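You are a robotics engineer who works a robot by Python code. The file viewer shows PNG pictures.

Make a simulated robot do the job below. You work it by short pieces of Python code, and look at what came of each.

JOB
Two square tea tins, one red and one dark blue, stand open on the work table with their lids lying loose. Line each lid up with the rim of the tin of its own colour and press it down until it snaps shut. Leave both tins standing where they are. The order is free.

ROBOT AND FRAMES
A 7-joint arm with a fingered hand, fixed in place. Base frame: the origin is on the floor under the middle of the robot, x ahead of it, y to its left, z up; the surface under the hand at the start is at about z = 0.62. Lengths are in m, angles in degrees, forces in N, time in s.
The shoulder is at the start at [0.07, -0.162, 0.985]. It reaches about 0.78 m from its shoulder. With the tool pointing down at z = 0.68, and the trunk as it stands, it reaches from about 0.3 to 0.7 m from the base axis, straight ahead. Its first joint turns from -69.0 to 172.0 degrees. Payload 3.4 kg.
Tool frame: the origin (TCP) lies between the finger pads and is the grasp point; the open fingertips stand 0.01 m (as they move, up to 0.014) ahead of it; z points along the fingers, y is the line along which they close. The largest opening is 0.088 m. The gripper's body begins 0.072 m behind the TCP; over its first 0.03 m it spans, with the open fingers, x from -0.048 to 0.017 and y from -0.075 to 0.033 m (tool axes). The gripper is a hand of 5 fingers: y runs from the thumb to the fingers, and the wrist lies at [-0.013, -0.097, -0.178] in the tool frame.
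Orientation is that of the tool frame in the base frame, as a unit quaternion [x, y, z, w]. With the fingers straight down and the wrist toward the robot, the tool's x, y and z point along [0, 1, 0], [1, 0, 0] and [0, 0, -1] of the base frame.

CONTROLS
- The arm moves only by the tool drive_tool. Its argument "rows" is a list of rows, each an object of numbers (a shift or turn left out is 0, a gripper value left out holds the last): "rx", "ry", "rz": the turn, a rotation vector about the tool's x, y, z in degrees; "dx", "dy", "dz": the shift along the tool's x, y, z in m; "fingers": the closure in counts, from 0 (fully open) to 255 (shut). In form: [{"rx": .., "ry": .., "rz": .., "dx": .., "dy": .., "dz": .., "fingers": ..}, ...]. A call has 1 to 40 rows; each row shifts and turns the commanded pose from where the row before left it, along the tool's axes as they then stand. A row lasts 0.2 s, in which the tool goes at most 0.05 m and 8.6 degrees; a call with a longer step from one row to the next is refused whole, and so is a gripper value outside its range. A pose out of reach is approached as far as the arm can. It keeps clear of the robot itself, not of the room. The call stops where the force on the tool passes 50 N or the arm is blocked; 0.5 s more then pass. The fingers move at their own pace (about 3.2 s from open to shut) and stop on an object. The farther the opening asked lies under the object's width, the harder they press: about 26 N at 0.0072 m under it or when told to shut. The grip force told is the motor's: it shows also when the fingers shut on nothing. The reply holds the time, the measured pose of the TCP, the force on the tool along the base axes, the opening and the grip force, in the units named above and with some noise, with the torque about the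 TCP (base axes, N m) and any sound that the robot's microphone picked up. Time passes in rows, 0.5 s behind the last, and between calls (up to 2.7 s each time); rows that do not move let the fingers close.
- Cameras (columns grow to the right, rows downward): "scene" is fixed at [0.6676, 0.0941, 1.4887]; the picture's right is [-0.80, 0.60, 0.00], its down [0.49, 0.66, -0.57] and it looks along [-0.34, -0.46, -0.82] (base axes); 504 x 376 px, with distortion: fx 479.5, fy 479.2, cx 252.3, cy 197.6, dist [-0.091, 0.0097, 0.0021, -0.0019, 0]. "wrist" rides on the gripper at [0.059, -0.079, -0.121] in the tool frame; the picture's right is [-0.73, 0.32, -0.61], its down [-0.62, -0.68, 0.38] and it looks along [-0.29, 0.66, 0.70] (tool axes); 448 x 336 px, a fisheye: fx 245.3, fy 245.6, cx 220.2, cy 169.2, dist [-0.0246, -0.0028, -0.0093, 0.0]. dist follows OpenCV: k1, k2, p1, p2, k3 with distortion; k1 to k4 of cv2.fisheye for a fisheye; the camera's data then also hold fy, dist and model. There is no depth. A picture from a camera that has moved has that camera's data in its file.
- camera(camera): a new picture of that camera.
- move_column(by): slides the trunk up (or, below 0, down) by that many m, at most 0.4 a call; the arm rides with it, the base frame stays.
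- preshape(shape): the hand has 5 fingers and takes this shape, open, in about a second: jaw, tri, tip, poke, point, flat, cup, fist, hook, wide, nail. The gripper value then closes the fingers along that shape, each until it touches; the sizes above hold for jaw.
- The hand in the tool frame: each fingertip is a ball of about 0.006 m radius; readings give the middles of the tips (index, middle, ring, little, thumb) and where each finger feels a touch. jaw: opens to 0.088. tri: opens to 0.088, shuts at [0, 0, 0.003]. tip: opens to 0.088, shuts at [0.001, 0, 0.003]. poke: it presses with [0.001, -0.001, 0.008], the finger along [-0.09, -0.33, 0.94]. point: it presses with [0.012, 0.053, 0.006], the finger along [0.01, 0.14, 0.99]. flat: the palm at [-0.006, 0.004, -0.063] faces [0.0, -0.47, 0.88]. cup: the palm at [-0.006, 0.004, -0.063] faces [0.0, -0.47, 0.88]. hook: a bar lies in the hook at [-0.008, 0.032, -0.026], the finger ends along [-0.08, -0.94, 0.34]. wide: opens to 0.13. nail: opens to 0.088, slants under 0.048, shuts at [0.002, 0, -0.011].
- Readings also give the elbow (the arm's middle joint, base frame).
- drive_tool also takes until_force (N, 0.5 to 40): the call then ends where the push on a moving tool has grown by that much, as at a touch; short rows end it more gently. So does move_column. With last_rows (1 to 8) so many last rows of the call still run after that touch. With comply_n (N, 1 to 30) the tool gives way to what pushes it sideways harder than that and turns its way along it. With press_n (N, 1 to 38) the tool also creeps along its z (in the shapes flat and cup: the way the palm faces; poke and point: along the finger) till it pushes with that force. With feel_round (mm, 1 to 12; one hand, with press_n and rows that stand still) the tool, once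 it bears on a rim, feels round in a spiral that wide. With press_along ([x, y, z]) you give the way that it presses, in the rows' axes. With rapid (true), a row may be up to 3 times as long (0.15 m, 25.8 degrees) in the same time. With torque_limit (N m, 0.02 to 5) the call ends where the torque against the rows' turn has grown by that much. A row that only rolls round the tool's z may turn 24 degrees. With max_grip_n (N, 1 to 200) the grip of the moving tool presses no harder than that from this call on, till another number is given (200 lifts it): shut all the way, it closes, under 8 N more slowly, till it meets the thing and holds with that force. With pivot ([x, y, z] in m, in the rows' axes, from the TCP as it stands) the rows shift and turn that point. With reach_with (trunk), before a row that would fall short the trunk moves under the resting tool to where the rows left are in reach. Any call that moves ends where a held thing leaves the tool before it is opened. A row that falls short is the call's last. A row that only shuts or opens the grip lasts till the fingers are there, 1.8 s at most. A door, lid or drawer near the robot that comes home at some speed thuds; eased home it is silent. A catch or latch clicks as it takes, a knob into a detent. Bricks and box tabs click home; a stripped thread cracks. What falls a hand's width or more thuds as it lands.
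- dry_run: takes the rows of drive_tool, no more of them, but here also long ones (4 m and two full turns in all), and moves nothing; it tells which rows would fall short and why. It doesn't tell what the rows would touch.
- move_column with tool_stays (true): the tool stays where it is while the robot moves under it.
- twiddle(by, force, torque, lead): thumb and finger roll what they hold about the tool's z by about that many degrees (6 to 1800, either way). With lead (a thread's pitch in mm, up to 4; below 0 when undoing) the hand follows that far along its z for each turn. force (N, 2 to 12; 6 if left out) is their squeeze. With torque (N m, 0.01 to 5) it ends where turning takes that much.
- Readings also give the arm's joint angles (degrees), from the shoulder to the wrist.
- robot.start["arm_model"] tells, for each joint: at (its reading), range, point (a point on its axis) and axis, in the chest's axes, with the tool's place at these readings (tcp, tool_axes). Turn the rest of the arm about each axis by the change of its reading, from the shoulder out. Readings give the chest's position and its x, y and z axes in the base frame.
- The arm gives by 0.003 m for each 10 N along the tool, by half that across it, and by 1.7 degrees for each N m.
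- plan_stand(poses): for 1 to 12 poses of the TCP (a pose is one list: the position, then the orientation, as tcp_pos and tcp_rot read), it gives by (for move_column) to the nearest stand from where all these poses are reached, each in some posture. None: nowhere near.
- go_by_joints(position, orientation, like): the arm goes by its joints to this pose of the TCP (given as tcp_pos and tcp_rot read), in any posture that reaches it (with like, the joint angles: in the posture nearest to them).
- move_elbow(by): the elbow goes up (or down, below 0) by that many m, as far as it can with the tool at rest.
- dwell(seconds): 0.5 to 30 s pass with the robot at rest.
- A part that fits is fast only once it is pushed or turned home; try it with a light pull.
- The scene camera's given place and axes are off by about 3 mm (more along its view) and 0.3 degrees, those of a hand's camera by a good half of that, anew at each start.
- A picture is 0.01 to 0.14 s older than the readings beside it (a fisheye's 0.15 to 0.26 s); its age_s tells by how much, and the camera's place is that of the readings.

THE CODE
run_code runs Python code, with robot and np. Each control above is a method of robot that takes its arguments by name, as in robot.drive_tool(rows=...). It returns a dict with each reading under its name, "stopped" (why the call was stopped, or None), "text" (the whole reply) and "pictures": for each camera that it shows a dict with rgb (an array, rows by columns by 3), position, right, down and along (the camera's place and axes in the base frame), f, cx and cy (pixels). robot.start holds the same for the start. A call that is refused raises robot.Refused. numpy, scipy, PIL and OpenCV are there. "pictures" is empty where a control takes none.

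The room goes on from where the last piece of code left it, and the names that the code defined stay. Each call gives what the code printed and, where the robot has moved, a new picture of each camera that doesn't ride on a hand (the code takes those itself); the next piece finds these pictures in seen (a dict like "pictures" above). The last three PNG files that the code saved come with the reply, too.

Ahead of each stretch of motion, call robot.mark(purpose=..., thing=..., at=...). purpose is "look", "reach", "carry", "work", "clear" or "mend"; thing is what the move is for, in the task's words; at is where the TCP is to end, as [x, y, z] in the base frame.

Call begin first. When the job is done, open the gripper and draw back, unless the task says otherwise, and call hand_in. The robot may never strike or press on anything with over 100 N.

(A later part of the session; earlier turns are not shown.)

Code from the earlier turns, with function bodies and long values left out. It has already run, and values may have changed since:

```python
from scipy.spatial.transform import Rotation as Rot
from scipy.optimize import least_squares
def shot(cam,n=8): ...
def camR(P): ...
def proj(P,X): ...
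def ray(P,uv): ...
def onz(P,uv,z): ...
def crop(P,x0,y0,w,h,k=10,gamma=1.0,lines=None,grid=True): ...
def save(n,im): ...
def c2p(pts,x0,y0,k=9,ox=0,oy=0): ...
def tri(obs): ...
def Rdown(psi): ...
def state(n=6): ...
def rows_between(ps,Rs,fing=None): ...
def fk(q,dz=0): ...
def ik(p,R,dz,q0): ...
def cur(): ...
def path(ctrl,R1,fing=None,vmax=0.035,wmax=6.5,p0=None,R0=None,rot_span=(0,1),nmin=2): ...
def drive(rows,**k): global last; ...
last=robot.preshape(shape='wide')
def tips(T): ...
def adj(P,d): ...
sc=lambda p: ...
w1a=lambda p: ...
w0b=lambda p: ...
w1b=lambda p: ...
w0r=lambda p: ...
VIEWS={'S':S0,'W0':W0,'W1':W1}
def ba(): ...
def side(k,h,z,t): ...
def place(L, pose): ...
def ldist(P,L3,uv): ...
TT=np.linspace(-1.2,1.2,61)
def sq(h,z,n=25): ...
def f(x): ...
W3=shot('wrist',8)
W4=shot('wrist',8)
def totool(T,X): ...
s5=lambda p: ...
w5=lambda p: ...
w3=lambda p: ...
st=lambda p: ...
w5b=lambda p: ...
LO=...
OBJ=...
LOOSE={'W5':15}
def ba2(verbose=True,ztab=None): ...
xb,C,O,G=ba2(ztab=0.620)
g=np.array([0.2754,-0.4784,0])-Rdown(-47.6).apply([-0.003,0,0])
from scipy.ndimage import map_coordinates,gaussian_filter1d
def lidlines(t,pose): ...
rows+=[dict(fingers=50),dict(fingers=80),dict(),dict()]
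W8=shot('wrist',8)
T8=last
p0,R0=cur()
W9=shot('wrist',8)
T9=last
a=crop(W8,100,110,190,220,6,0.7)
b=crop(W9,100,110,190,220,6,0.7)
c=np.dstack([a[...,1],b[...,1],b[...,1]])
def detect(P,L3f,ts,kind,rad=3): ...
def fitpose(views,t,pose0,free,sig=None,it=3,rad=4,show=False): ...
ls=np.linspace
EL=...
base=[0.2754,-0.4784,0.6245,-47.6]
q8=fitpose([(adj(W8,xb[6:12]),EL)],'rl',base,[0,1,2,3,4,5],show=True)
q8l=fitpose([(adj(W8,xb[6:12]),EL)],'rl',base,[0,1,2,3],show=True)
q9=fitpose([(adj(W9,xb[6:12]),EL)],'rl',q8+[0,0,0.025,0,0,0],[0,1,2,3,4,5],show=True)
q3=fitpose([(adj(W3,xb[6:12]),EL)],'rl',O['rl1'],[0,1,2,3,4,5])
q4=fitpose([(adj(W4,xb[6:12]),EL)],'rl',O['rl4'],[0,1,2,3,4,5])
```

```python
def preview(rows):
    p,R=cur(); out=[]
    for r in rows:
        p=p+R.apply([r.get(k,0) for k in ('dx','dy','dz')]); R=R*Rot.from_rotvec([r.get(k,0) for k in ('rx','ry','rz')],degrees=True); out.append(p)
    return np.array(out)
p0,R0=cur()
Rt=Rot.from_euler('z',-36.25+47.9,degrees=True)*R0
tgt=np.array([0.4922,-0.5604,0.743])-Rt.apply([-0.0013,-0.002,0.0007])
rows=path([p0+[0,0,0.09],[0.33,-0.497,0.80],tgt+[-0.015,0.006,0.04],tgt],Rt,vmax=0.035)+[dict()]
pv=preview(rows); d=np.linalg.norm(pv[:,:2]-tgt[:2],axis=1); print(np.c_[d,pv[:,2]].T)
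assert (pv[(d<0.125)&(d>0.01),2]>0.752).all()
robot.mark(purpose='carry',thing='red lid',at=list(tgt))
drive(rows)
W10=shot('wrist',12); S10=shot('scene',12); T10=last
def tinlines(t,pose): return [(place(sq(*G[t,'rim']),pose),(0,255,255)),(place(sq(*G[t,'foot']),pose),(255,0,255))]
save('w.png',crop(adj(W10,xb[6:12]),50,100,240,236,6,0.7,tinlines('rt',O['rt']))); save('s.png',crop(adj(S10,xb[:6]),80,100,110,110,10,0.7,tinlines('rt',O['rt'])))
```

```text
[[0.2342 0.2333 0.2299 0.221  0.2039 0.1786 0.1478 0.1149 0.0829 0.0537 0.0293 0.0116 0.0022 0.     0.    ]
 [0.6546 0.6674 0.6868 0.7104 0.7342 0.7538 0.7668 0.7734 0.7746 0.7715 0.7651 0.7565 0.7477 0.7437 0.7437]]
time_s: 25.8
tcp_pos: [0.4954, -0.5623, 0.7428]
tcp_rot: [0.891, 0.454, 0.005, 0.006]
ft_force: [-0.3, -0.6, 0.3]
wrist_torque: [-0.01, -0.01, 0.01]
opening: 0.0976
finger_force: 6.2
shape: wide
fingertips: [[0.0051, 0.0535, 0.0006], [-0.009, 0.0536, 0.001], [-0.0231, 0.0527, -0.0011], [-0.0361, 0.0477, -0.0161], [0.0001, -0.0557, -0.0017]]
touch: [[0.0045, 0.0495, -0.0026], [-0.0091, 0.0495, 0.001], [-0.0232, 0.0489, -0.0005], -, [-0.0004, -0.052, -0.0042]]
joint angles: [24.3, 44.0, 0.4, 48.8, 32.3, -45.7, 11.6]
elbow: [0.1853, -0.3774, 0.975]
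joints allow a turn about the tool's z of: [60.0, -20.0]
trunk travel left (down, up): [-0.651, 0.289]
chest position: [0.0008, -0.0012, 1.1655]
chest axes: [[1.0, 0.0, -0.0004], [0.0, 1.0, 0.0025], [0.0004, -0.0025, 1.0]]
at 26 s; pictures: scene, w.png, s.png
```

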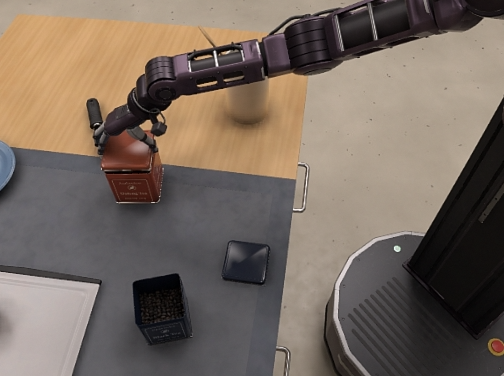

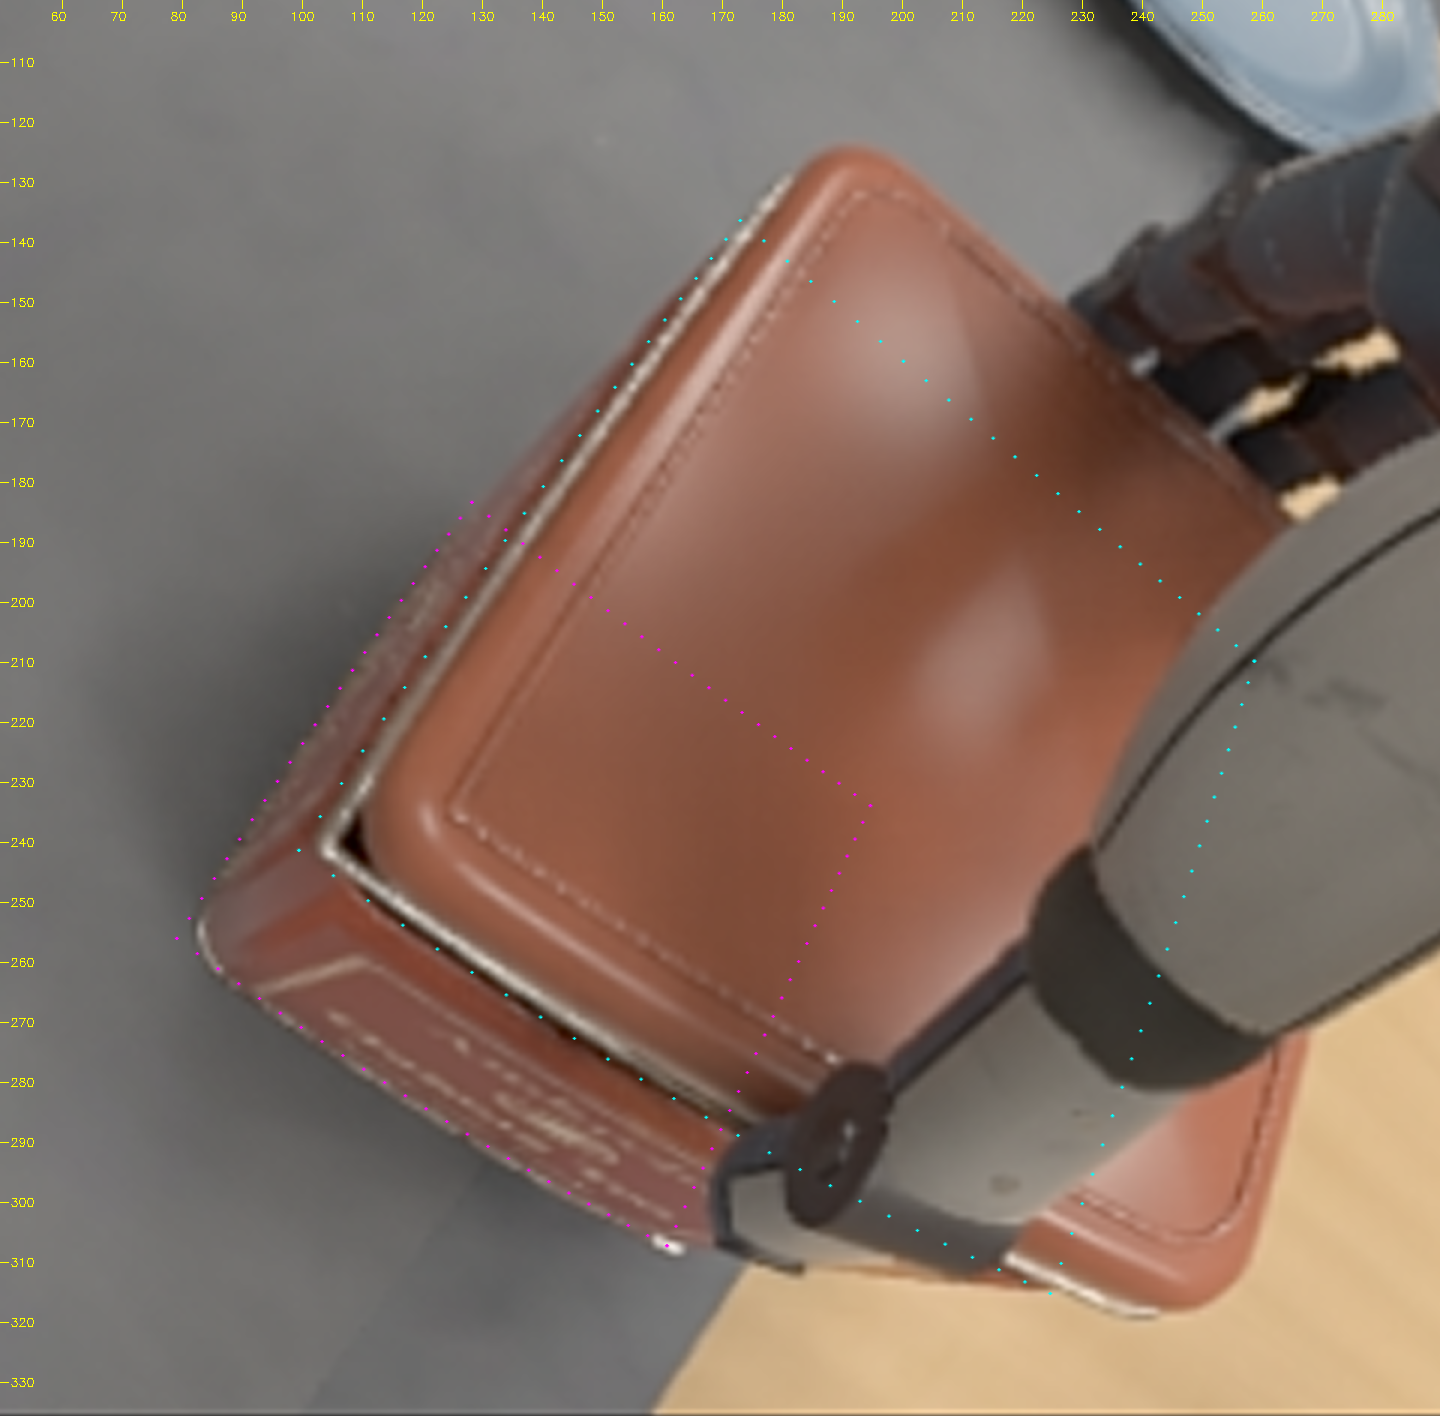

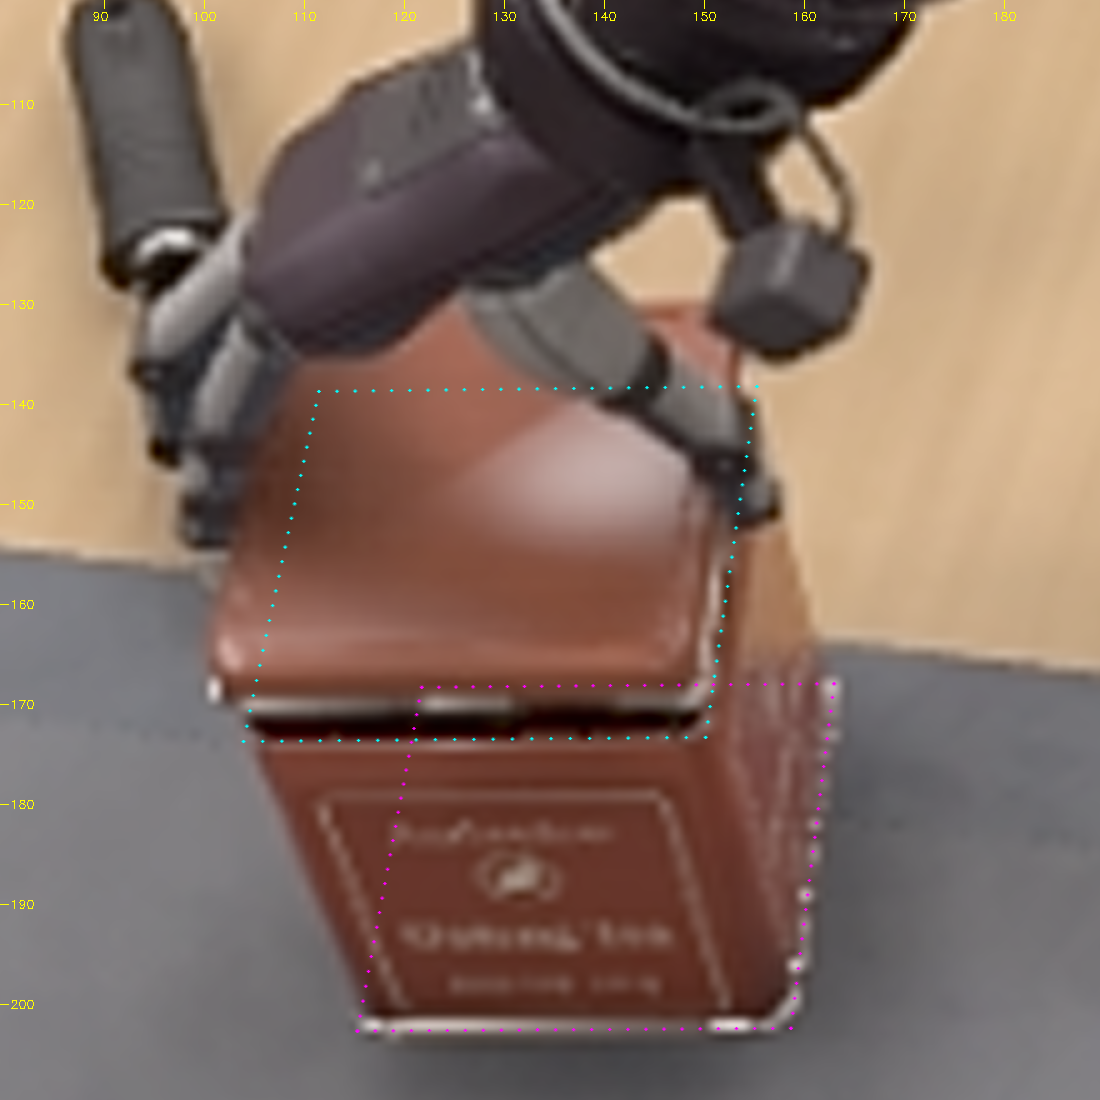

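```python
Wa=adj(W10,xb[6:12]); Sa=adj(S10,xb[:6])
ql=fitpose([(Wa,EL)],'rl',[0.4925,-0.561,0.742,-36.25],[0,1,2,3,4,5],show=True,it=4,rad=5); print('lid',ql)
ET=[('rim','a-',ls(0.2,0.8,7),'step'),('foot','a-',ls(-0.8,0.8,9),'ridge'),('foot','b+',ls(-0.7,0.7,9),'ridge')]
w10=lambda p:c2p(p,50,100,6)
save('w.png',crop(Wa,75,170,110,145,10,0.6))
save('a.png',np.hstack([crop(Wa,70,110,210,220,4,0.7,lidlines('rl',ql)),crop(Sa,80,100,110,110,8,0.7,lidlines('rl',ql))]))
print(totool(T10,W10['position']))
```

```text
bead a- [ 1.3 -0.2 -0.  -0.   0.1 -0.  -0.   0.   0.  -0.2]
bead b+ [ 0.4 -0.1  0.  -0.1 -0.1 -0.1 -0.1 -0.  -0.  -0.   0.1  0.1]
sil a+ [-0.   0.1  0.1 -0.  -0.   0. ]
sil b- [ 0.  0. -0. -0. -0.]
lid [  0.491   -0.5631   0.743  -36.2123  -0.8009   0.7585]
[ 0.0578 -0.0794 -0.1214]
at 26 s; pictures: w.png, a.png
```

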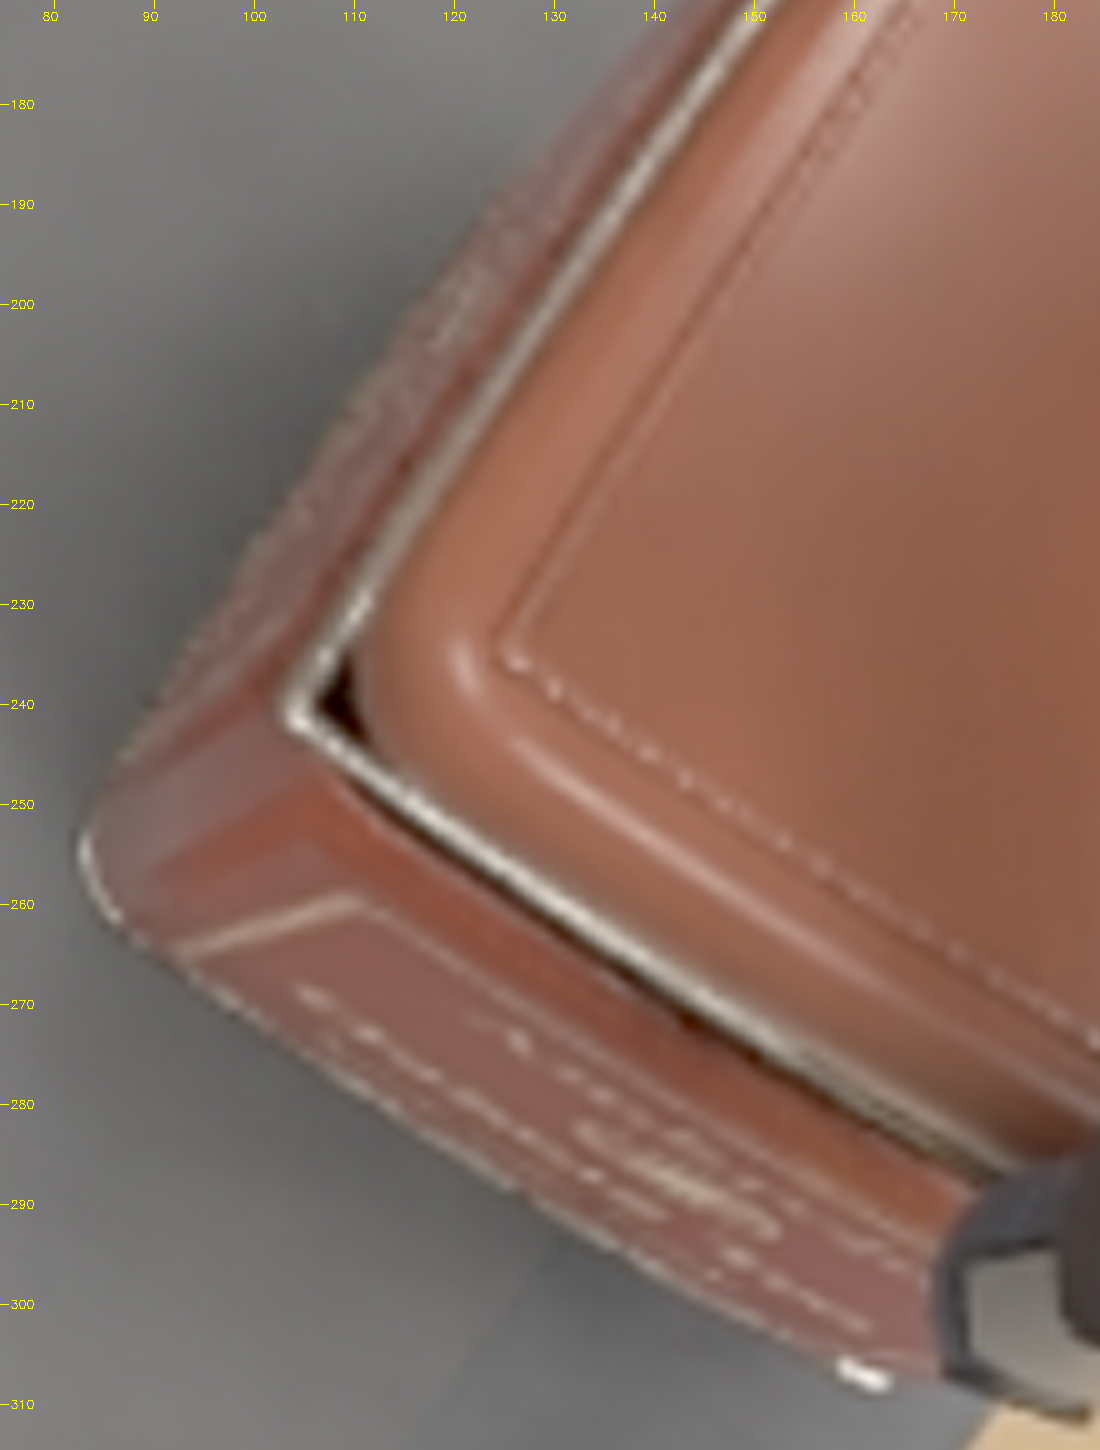

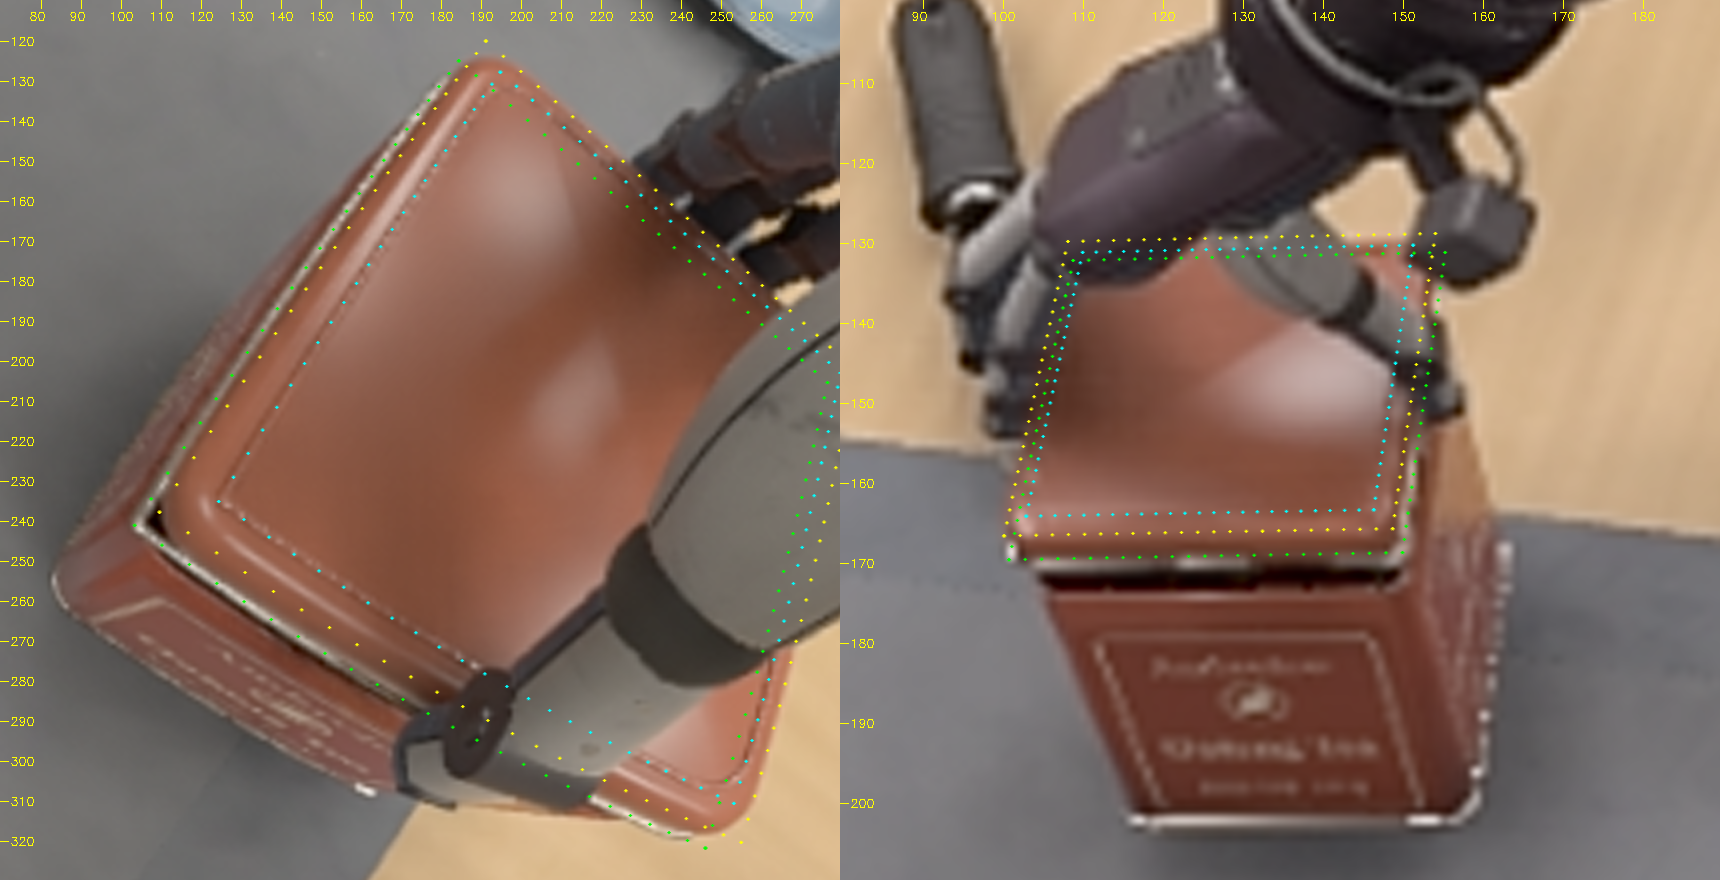

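```python
wz=lambda p:c2p(p,75,170,10)
VIEWS['W10']=W10; LOOSE['W10']=1.3
OBJ['rl10']=('rl',list(ql))
for n,k,ts,kind in EL:
    uv=detect(Wa,lambda tt:place(side(k,*G['rl',n],tt),ql),ts,kind,1.0); LO.append(('rl10','W10',n,k,uv))
LO+=[('rl10','W10','gr','a-',wz([(555,688),(672,778),(818,877),(1020,1000),(1070,1025)])),('rl10','W10','gr','b+',wz([(545,550),(620,430),(720,280)])),
('rl10','S','bead','b+',st([(300,706),(460,703),(640,702)])),('rl10','S','bead','a-',st([(706,660),(715,590)])),('rl10','S','bead','a+',st([(215,690)])),('rl10','S','sil','b-',st([(680,303)])),('rl10','S','sil','a+',st([(225,580)])),
('rt','W10','rim','a-',wz([(380,828),(500,912),(640,1000),(800,1097),(930,1170)])),('rt','W10','foot','a-',wz([(230,1000),(370,1097),(510,1185),(690,1285),(865,1374)])),('rt','W10','foot','b+',wz([(125,755),(190,652),(255,555),(340,432)]))]
xb,C,O,G=ba2(ztab=0.620)
d=O['rt'][:3]-O['rl10'][:3]; print('to go (tool x,y,z)',Rdown(O['rt'][3]).inv().apply(d),O['rt'][3]-O['rl10'][3])
```

```text
56.84501248837677
[[ 0.23 -0.58  1.04  0.29 -0.05 -0.03]
 [-0.65  0.06  1.14  0.11 -0.16  0.11]
 [ 0.04  0.1  -0.07  0.01 -0.    0.01]
 [ 0.18  0.58 -0.34  0.04 -0.02  0.02]
 [ 0.4  -0.57  0.62 -0.03 -0.04  0.01]
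 [-0.44 -0.01 -0.26  0.    0.02 -0.01]
 [-5.92  9.36 -1.28 -0.09 -0.2  -0.73]
 [-0.43 -0.21  0.28 -0.    0.01 -0.02]]
matc [ 0.2017 -0.366   0.6208]
mati [ 0.2704 -0.3649  0.6245]
bead [ 0.2316 -0.3778  0.6231]
board [ 0.674 -0.393  0.632]
brim0 [ 0.6245 -0.3093  0.7266]
brim1 [ 0.5505 -0.2763  0.7264]
brim2 [ 0.587  -0.2018  0.7257]
brim3 [ 0.6591 -0.2363  0.727 ]
rl1 [  0.2315  -0.447    0.6241 -44.9597]
rl4 [  0.2329  -0.4476   0.6253 -45.5843   0.4299   0.7458]
rl5 [  0.278   -0.4745   0.6301 -47.8976]
rt [  0.4919  -0.5603   0.7284 -36.0296]
rl10 [  0.4916  -0.5627   0.7418 -36.4217  -1.3408   0.6166]
('rl', 'bead') [0.0491 0.    ]
('rl', 'gr') [0.0433 0.0104]
('rl', 'sil') [0.0483 0.0092]
('rt', 'rim') [0.0468 0.    ]
('rt', 'foot') [ 0.0473 -0.1031]
rl1 W3 gr a- [ 0.4 -0.  -0.4 -0.3  1.1]
rl1 W3 gr a+ [ 1.1  0.9 -0.4]
rl1 W3 sil a+ [-0.3 -0.1 -1.3]
rl4 W4 gr b+ [ 0.4 -0.5 -0.4  0.6  1.2]
rl4 W4 gr a- [ 0.2 -0.2 -1.1  0.8]
rl5 W5 bead a- [ 0.7 -0.4 -0.6 -1.1]
rl5 W5 bead b+ [1.2 0.4 0.4]
to go (tool x,y,z) [ 0.0021 -0.0012  0.0134] 0.39212066939384016
at 26 s; pictures: none, as the robot has not moved
```

```python
p0,R0=cur()
R1=R0*Rot.from_rotvec([-0.3,1.4,-0.4],degrees=True)
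p1=p0+[d[0],d[1],-0.007]
robot.mark(purpose='carry',thing='red lid',at=[p1[0],p1[1],0.722])
rows=path([p1],R1,nmin=3)
dn=R1.inv().apply([0,0,-1.0])
rows+=[dict(dx=float(dn[0]*0.0015),dy=float(dn[1]*0.0015),dz=float(dn[2]*0.0015))]*14
drive(rows,until_force=4)
W11=shot('wrist',12); S11=shot('scene',12); T11=last
Wa=adj(W11,xb[6:12]); Sa=adj(S11,xb[:6])
ql=fitpose([(Wa,EL)],'rl',np.r_[O['rl10'][:3]+np.array(T11['tcp_pos'])-T10['tcp_pos'],-36],[0,1,2,3,4,5],show=True,it=4,rad=5); print('lid',ql,O['rt'])
save('w.png',crop(Wa,50,100,240,236,6,0.7,tinlines('rt',O['rt']))); save('s.png',crop(Sa,80,100,110,110,10,0.7))
```

```text
time_s: 29.0
tcp_pos: [0.495, -0.5589, 0.7248]
tcp_rot: [0.889, 0.457, 0.013, 0.005]
ft_force: [0.1, -0.1, 1.8]
wrist_torque: [0.02, -0.02, 0.02]
opening: 0.0974
finger_force: 6.0
shape: wide
fingertips: [[0.0051, 0.0535, 0.0006], [-0.01, 0.0543, 0.0012], [-0.0219, 0.0534, 0.0004], [-0.0361, 0.0477, -0.0161], [0.0001, -0.0557, -0.0017]]
touch: [[0.0049, 0.0485, -0.0031], [-0.0103, 0.0492, 0.0007], [-0.0217, 0.0489, -0.0012], -, [-0.0002, -0.052, -0.0041]]
joint angles: [25.6, 42.6, 0.2, 43.6, 34.3, -41.2, 7.9]
elbow: [0.1936, -0.3719, 0.9745]
joints allow a turn about the tool's z of: [50.0, -10.0]
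trunk travel left (down, up): [-0.651, 0.289]
chest position: [0.0006, -0.001, 1.1655]
chest axes: [[1.0, -0.0001, -0.0003], [0.0001, 1.0, 0.0023], [0.0003, -0.0023, 1.0]]
stopped in row 14: the force on the tool changed by as much as was asked; the commanded pose now lies on the row's line, as far along as the tool got
bead a- [ 0.2 -0.1 -0.  -0.  -0.  -0.  -0.  -0.  -0.1 -0.2  1.4]
bead b+ [ 0.3 -0.  -0.1 -0.  -0.1 -0.1  0.   0.   0.   0.   0.   0.1]
sil a+ [ 1.6 -0.1  0.   0.1 -0.1 -0.2 -0.1]
sil b- [-0. -0. -0.  0.  0.]
lid [  0.4931  -0.5598   0.7237 -35.7338  -0.1732  -0.1208] [  0.4919  -0.5603   0.7284 -36.0296]
at 29 s; pictures: scene, w.png, s.png
```

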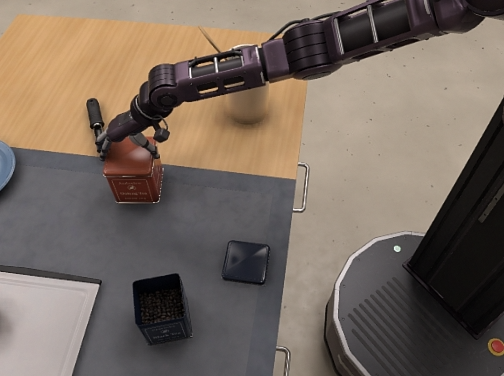

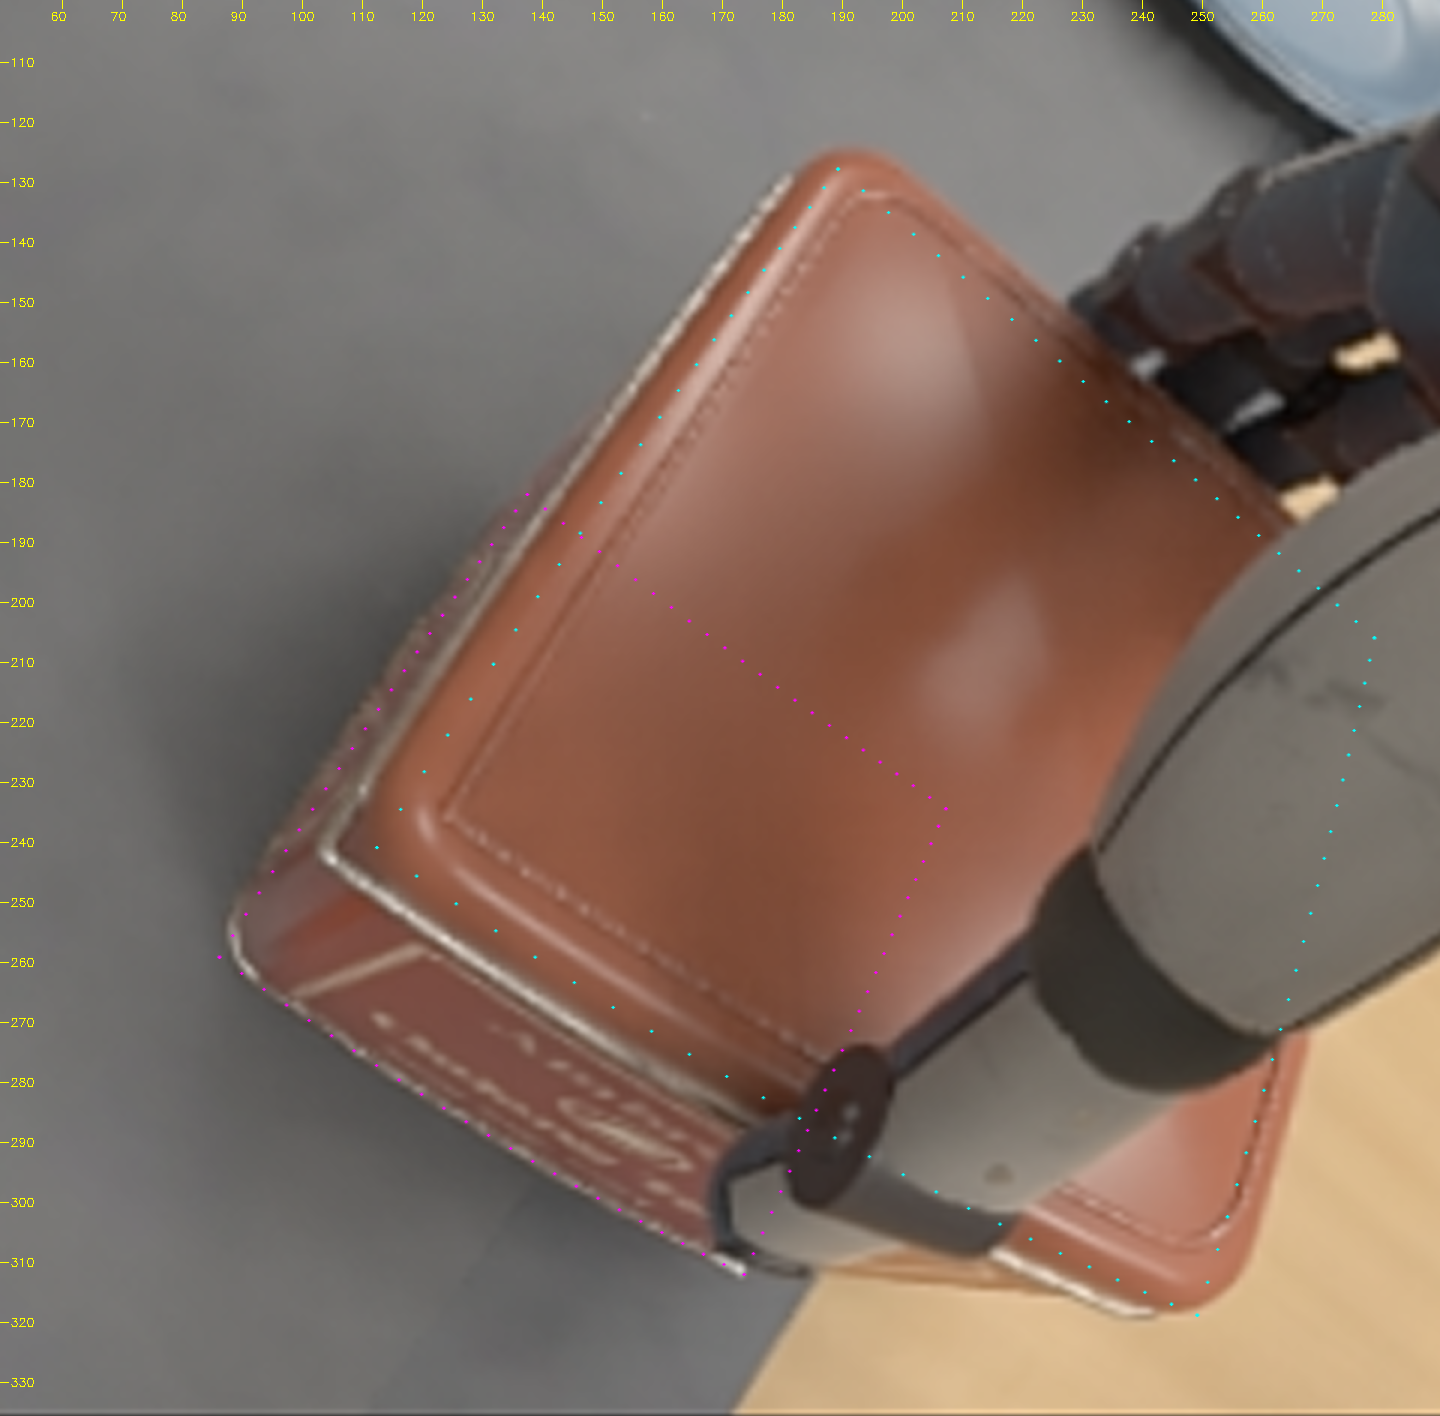

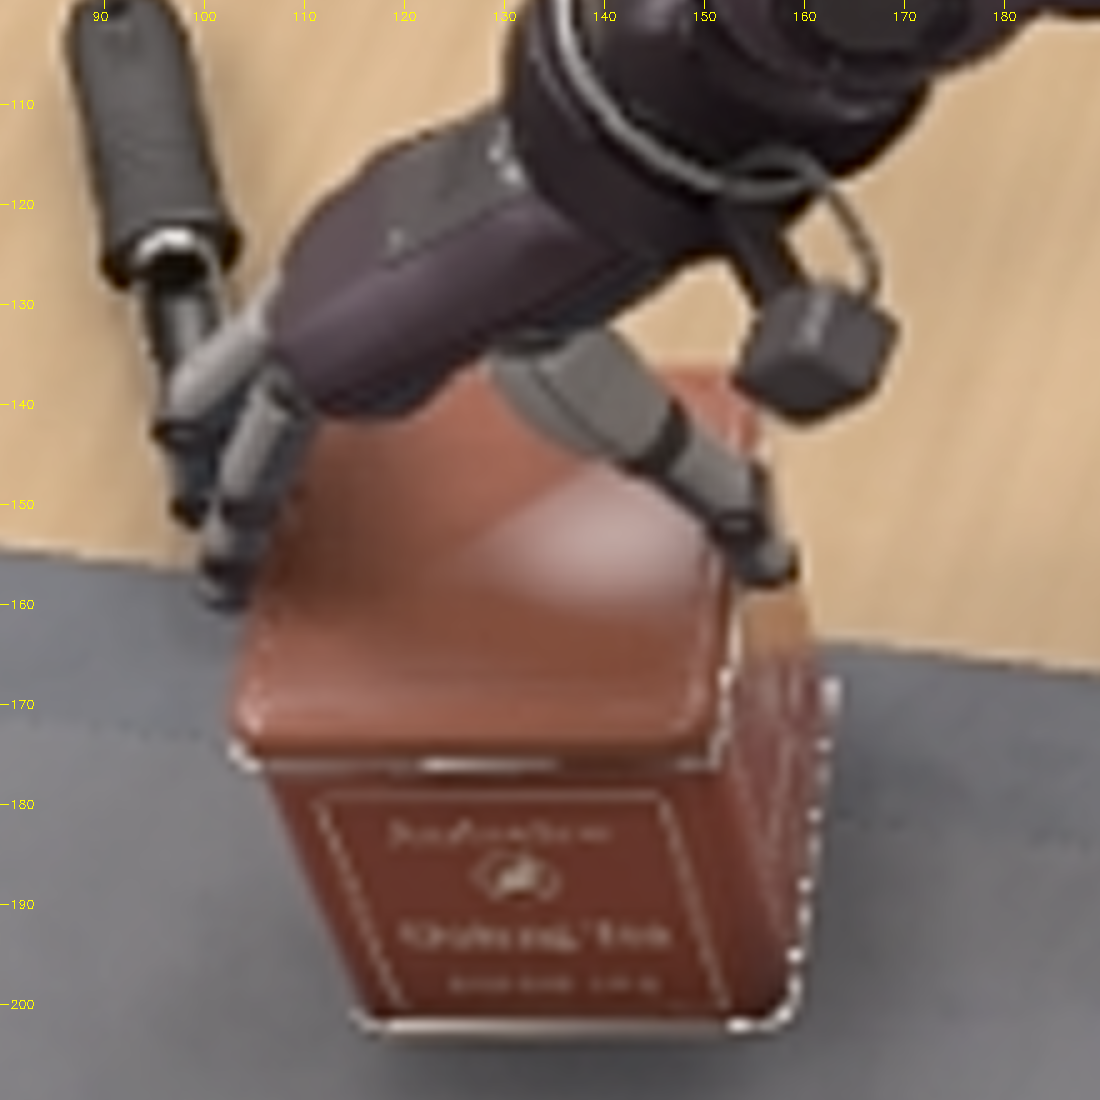

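```python
p0,R0=cur()
robot.mark(purpose='work',thing='red lid',at=[p0[0],p0[1],0.718])
def down(step,n):
    v=cur()[1].inv().apply([0,0,-step]); return [dict(dx=float(v[0]),dy=float(v[1]),dz=float(v[2])) for _ in range(n)]
drive(down(0.002,9),until_force=28,max_grip_n=22)
def look(t,tin,q,n=8):
    W=shot('wrist',n); S=shot('scene',n); Wa=adj(W,xb[6:12]); Sa=adj(S,xb[:6])
    q=fitpose([(Wa,EL)],t,q,[0,1,2,3,4,5],it=4,rad=5); print('lid',q,'tin',O[tin])
    c=proj(Sa,O[tin][:3])[0].astype(int)
    save('w.png',crop(Wa,50,90,250,246,5,0.6,lidlines(t,q))); save('s.png',crop(Sa,c[0]-50,c[1]-55,110,110,10,0.6))
    return W,S,q
W12,S12,q12=look('rl','rt',ql-[0,0,0.002,0,0,0])
```

```text
time_s: 31.3
tcp_pos: [0.4942, -0.5589, 0.7232]
tcp_rot: [0.888, 0.459, 0.018, 0.007]
ft_force: [-6.5, 3.6, 25.7]
wrist_torque: [0.2, 0.21, 0.09]
opening: 0.0939
finger_force: 17.3
shape: wide
fingertips: [[0.005, 0.0551, 0.0004], [-0.01, 0.0543, 0.0012], [-0.0228, 0.0541, -0.0016], [-0.0361, 0.0477, -0.0161], [0.0009, -0.0549, -0.0007]]
touch: [[0.0054, 0.0497, -0.0049], [-0.0098, 0.0512, 0.0012], [-0.0231, 0.0502, -0.0034], -, [0.0022, -0.0495, -0.0055]]
joint angles: [28.0, 41.9, -0.2, 38.5, 36.1, -38.7, 4.3]
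elbow: [0.202, -0.3708, 0.9748]
joints allow a turn about the tool's z of: [50.0, 0.0]
trunk travel left (down, up): [-0.651, 0.289]
chest position: [-0.0037, 0.002, 1.1647]
chest axes: [[1.0, -0.0001, 0.0036], [0.0001, 1.0, -0.0018], [-0.0036, 0.0018, 1.0]]
heard: snap
lid [  0.4921  -0.5597   0.722  -36.4025  -0.0121  -0.2773] tin [  0.4919  -0.5603   0.7284 -36.0296]
at 31 s; pictures: scene, w.png, s.png
```

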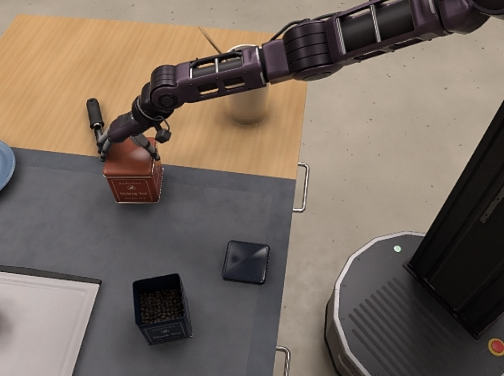

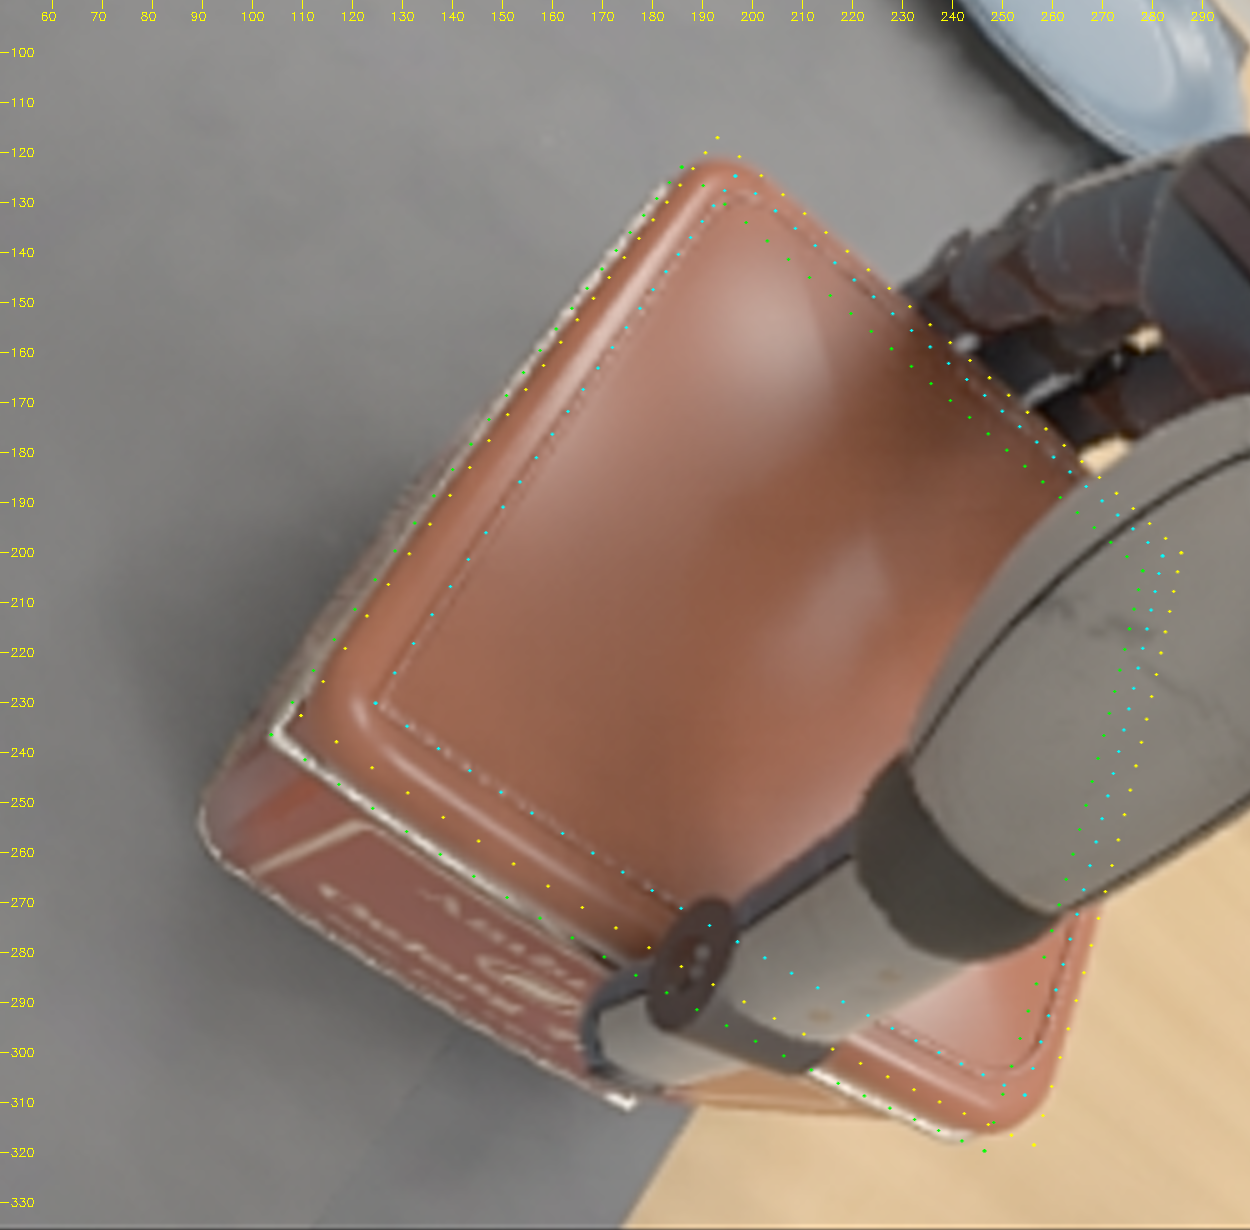

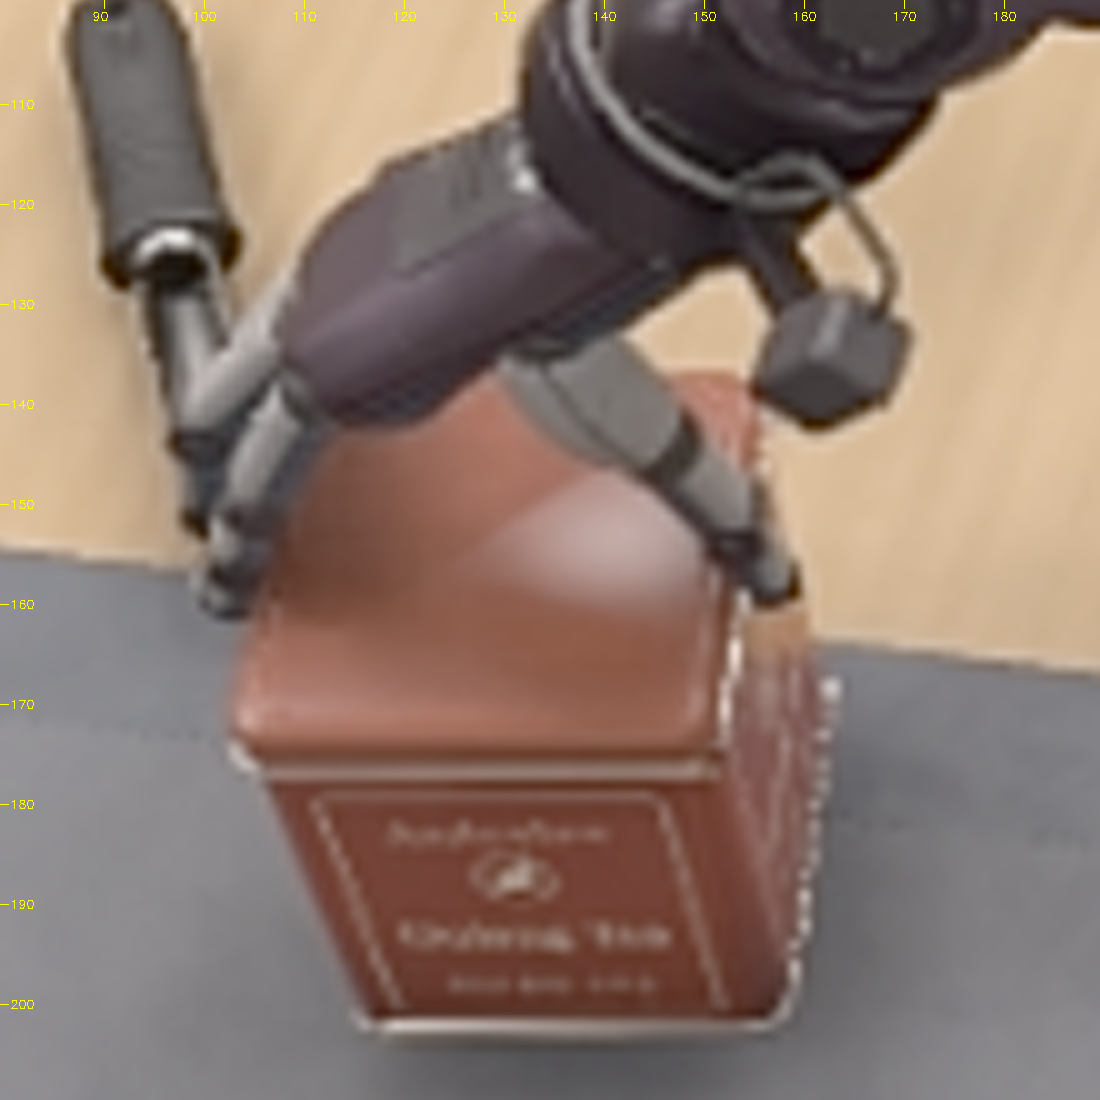

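```python
robot.mark(purpose='work',thing='red lid',at=[0.4945,-0.559,0.7255])
v=Rot.from_quat(T11['tcp_rot']).inv().apply([0,0,1.0])
up=lambda s:dict(dx=float(v[0]*s),dy=float(v[1]*s),dz=float(v[2]*s))
drive([up(s) for s in (0.005,0.006,0.005,0.003,0.002)]+[dict(),dict(),dict()],max_grip_n=10)
W13,S13,q13=look('rl','rt',q12+[0,0,0.001,0,0,0])
save('a.png',np.hstack([crop(S,95,150,75,60,8,0.6) for S in (S11,S12,S13)]))
```

```text
time_s: 33.1
tcp_pos: [0.4936, -0.5588, 0.7269]
tcp_rot: [0.889, 0.457, 0.016, 0.004]
ft_force: [-0.4, 0.3, -3.5]
mean force: [0.15, -0.05, -2.67]
wrist_torque: [0.0, 0.05, 0.0]
opening: 0.095
finger_force: 10.2
shape: wide
fingertips: [[0.005, 0.0551, 0.0004], [-0.0101, 0.0548, 0.0011], [-0.0232, 0.0549, -0.0015], [-0.0361, 0.0477, -0.0161], [0.0004, -0.0538, -0.0009]]
touch: [[0.0051, 0.0503, -0.0022], [-0.0097, 0.0513, 0.0011], [-0.0229, 0.0512, -0.0008], -, [0.0012, -0.05, -0.0017]]
joint angles: [24.6, 42.8, 0.6, 45.3, 34.3, -42.0, 8.7]
elbow: [0.1891, -0.3715, 0.9702]
joints allow a turn about the tool's z of: [50.0, -10.0]
trunk travel left (down, up): [-0.651, 0.289]
chest position: [0.0006, -0.0033, 1.1644]
chest axes: [[1.0, 0.0, -0.0008], [0.0, 1.0, 0.0029], [0.0008, -0.0029, 1.0]]
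lid [  0.4935  -0.5606   0.7224 -36.738   -2.1897   2.2935] tin [  0.4919  -0.5603   0.7284 -36.0296]
at 33 s; pictures: scene, w.png, s.png, a.png
```

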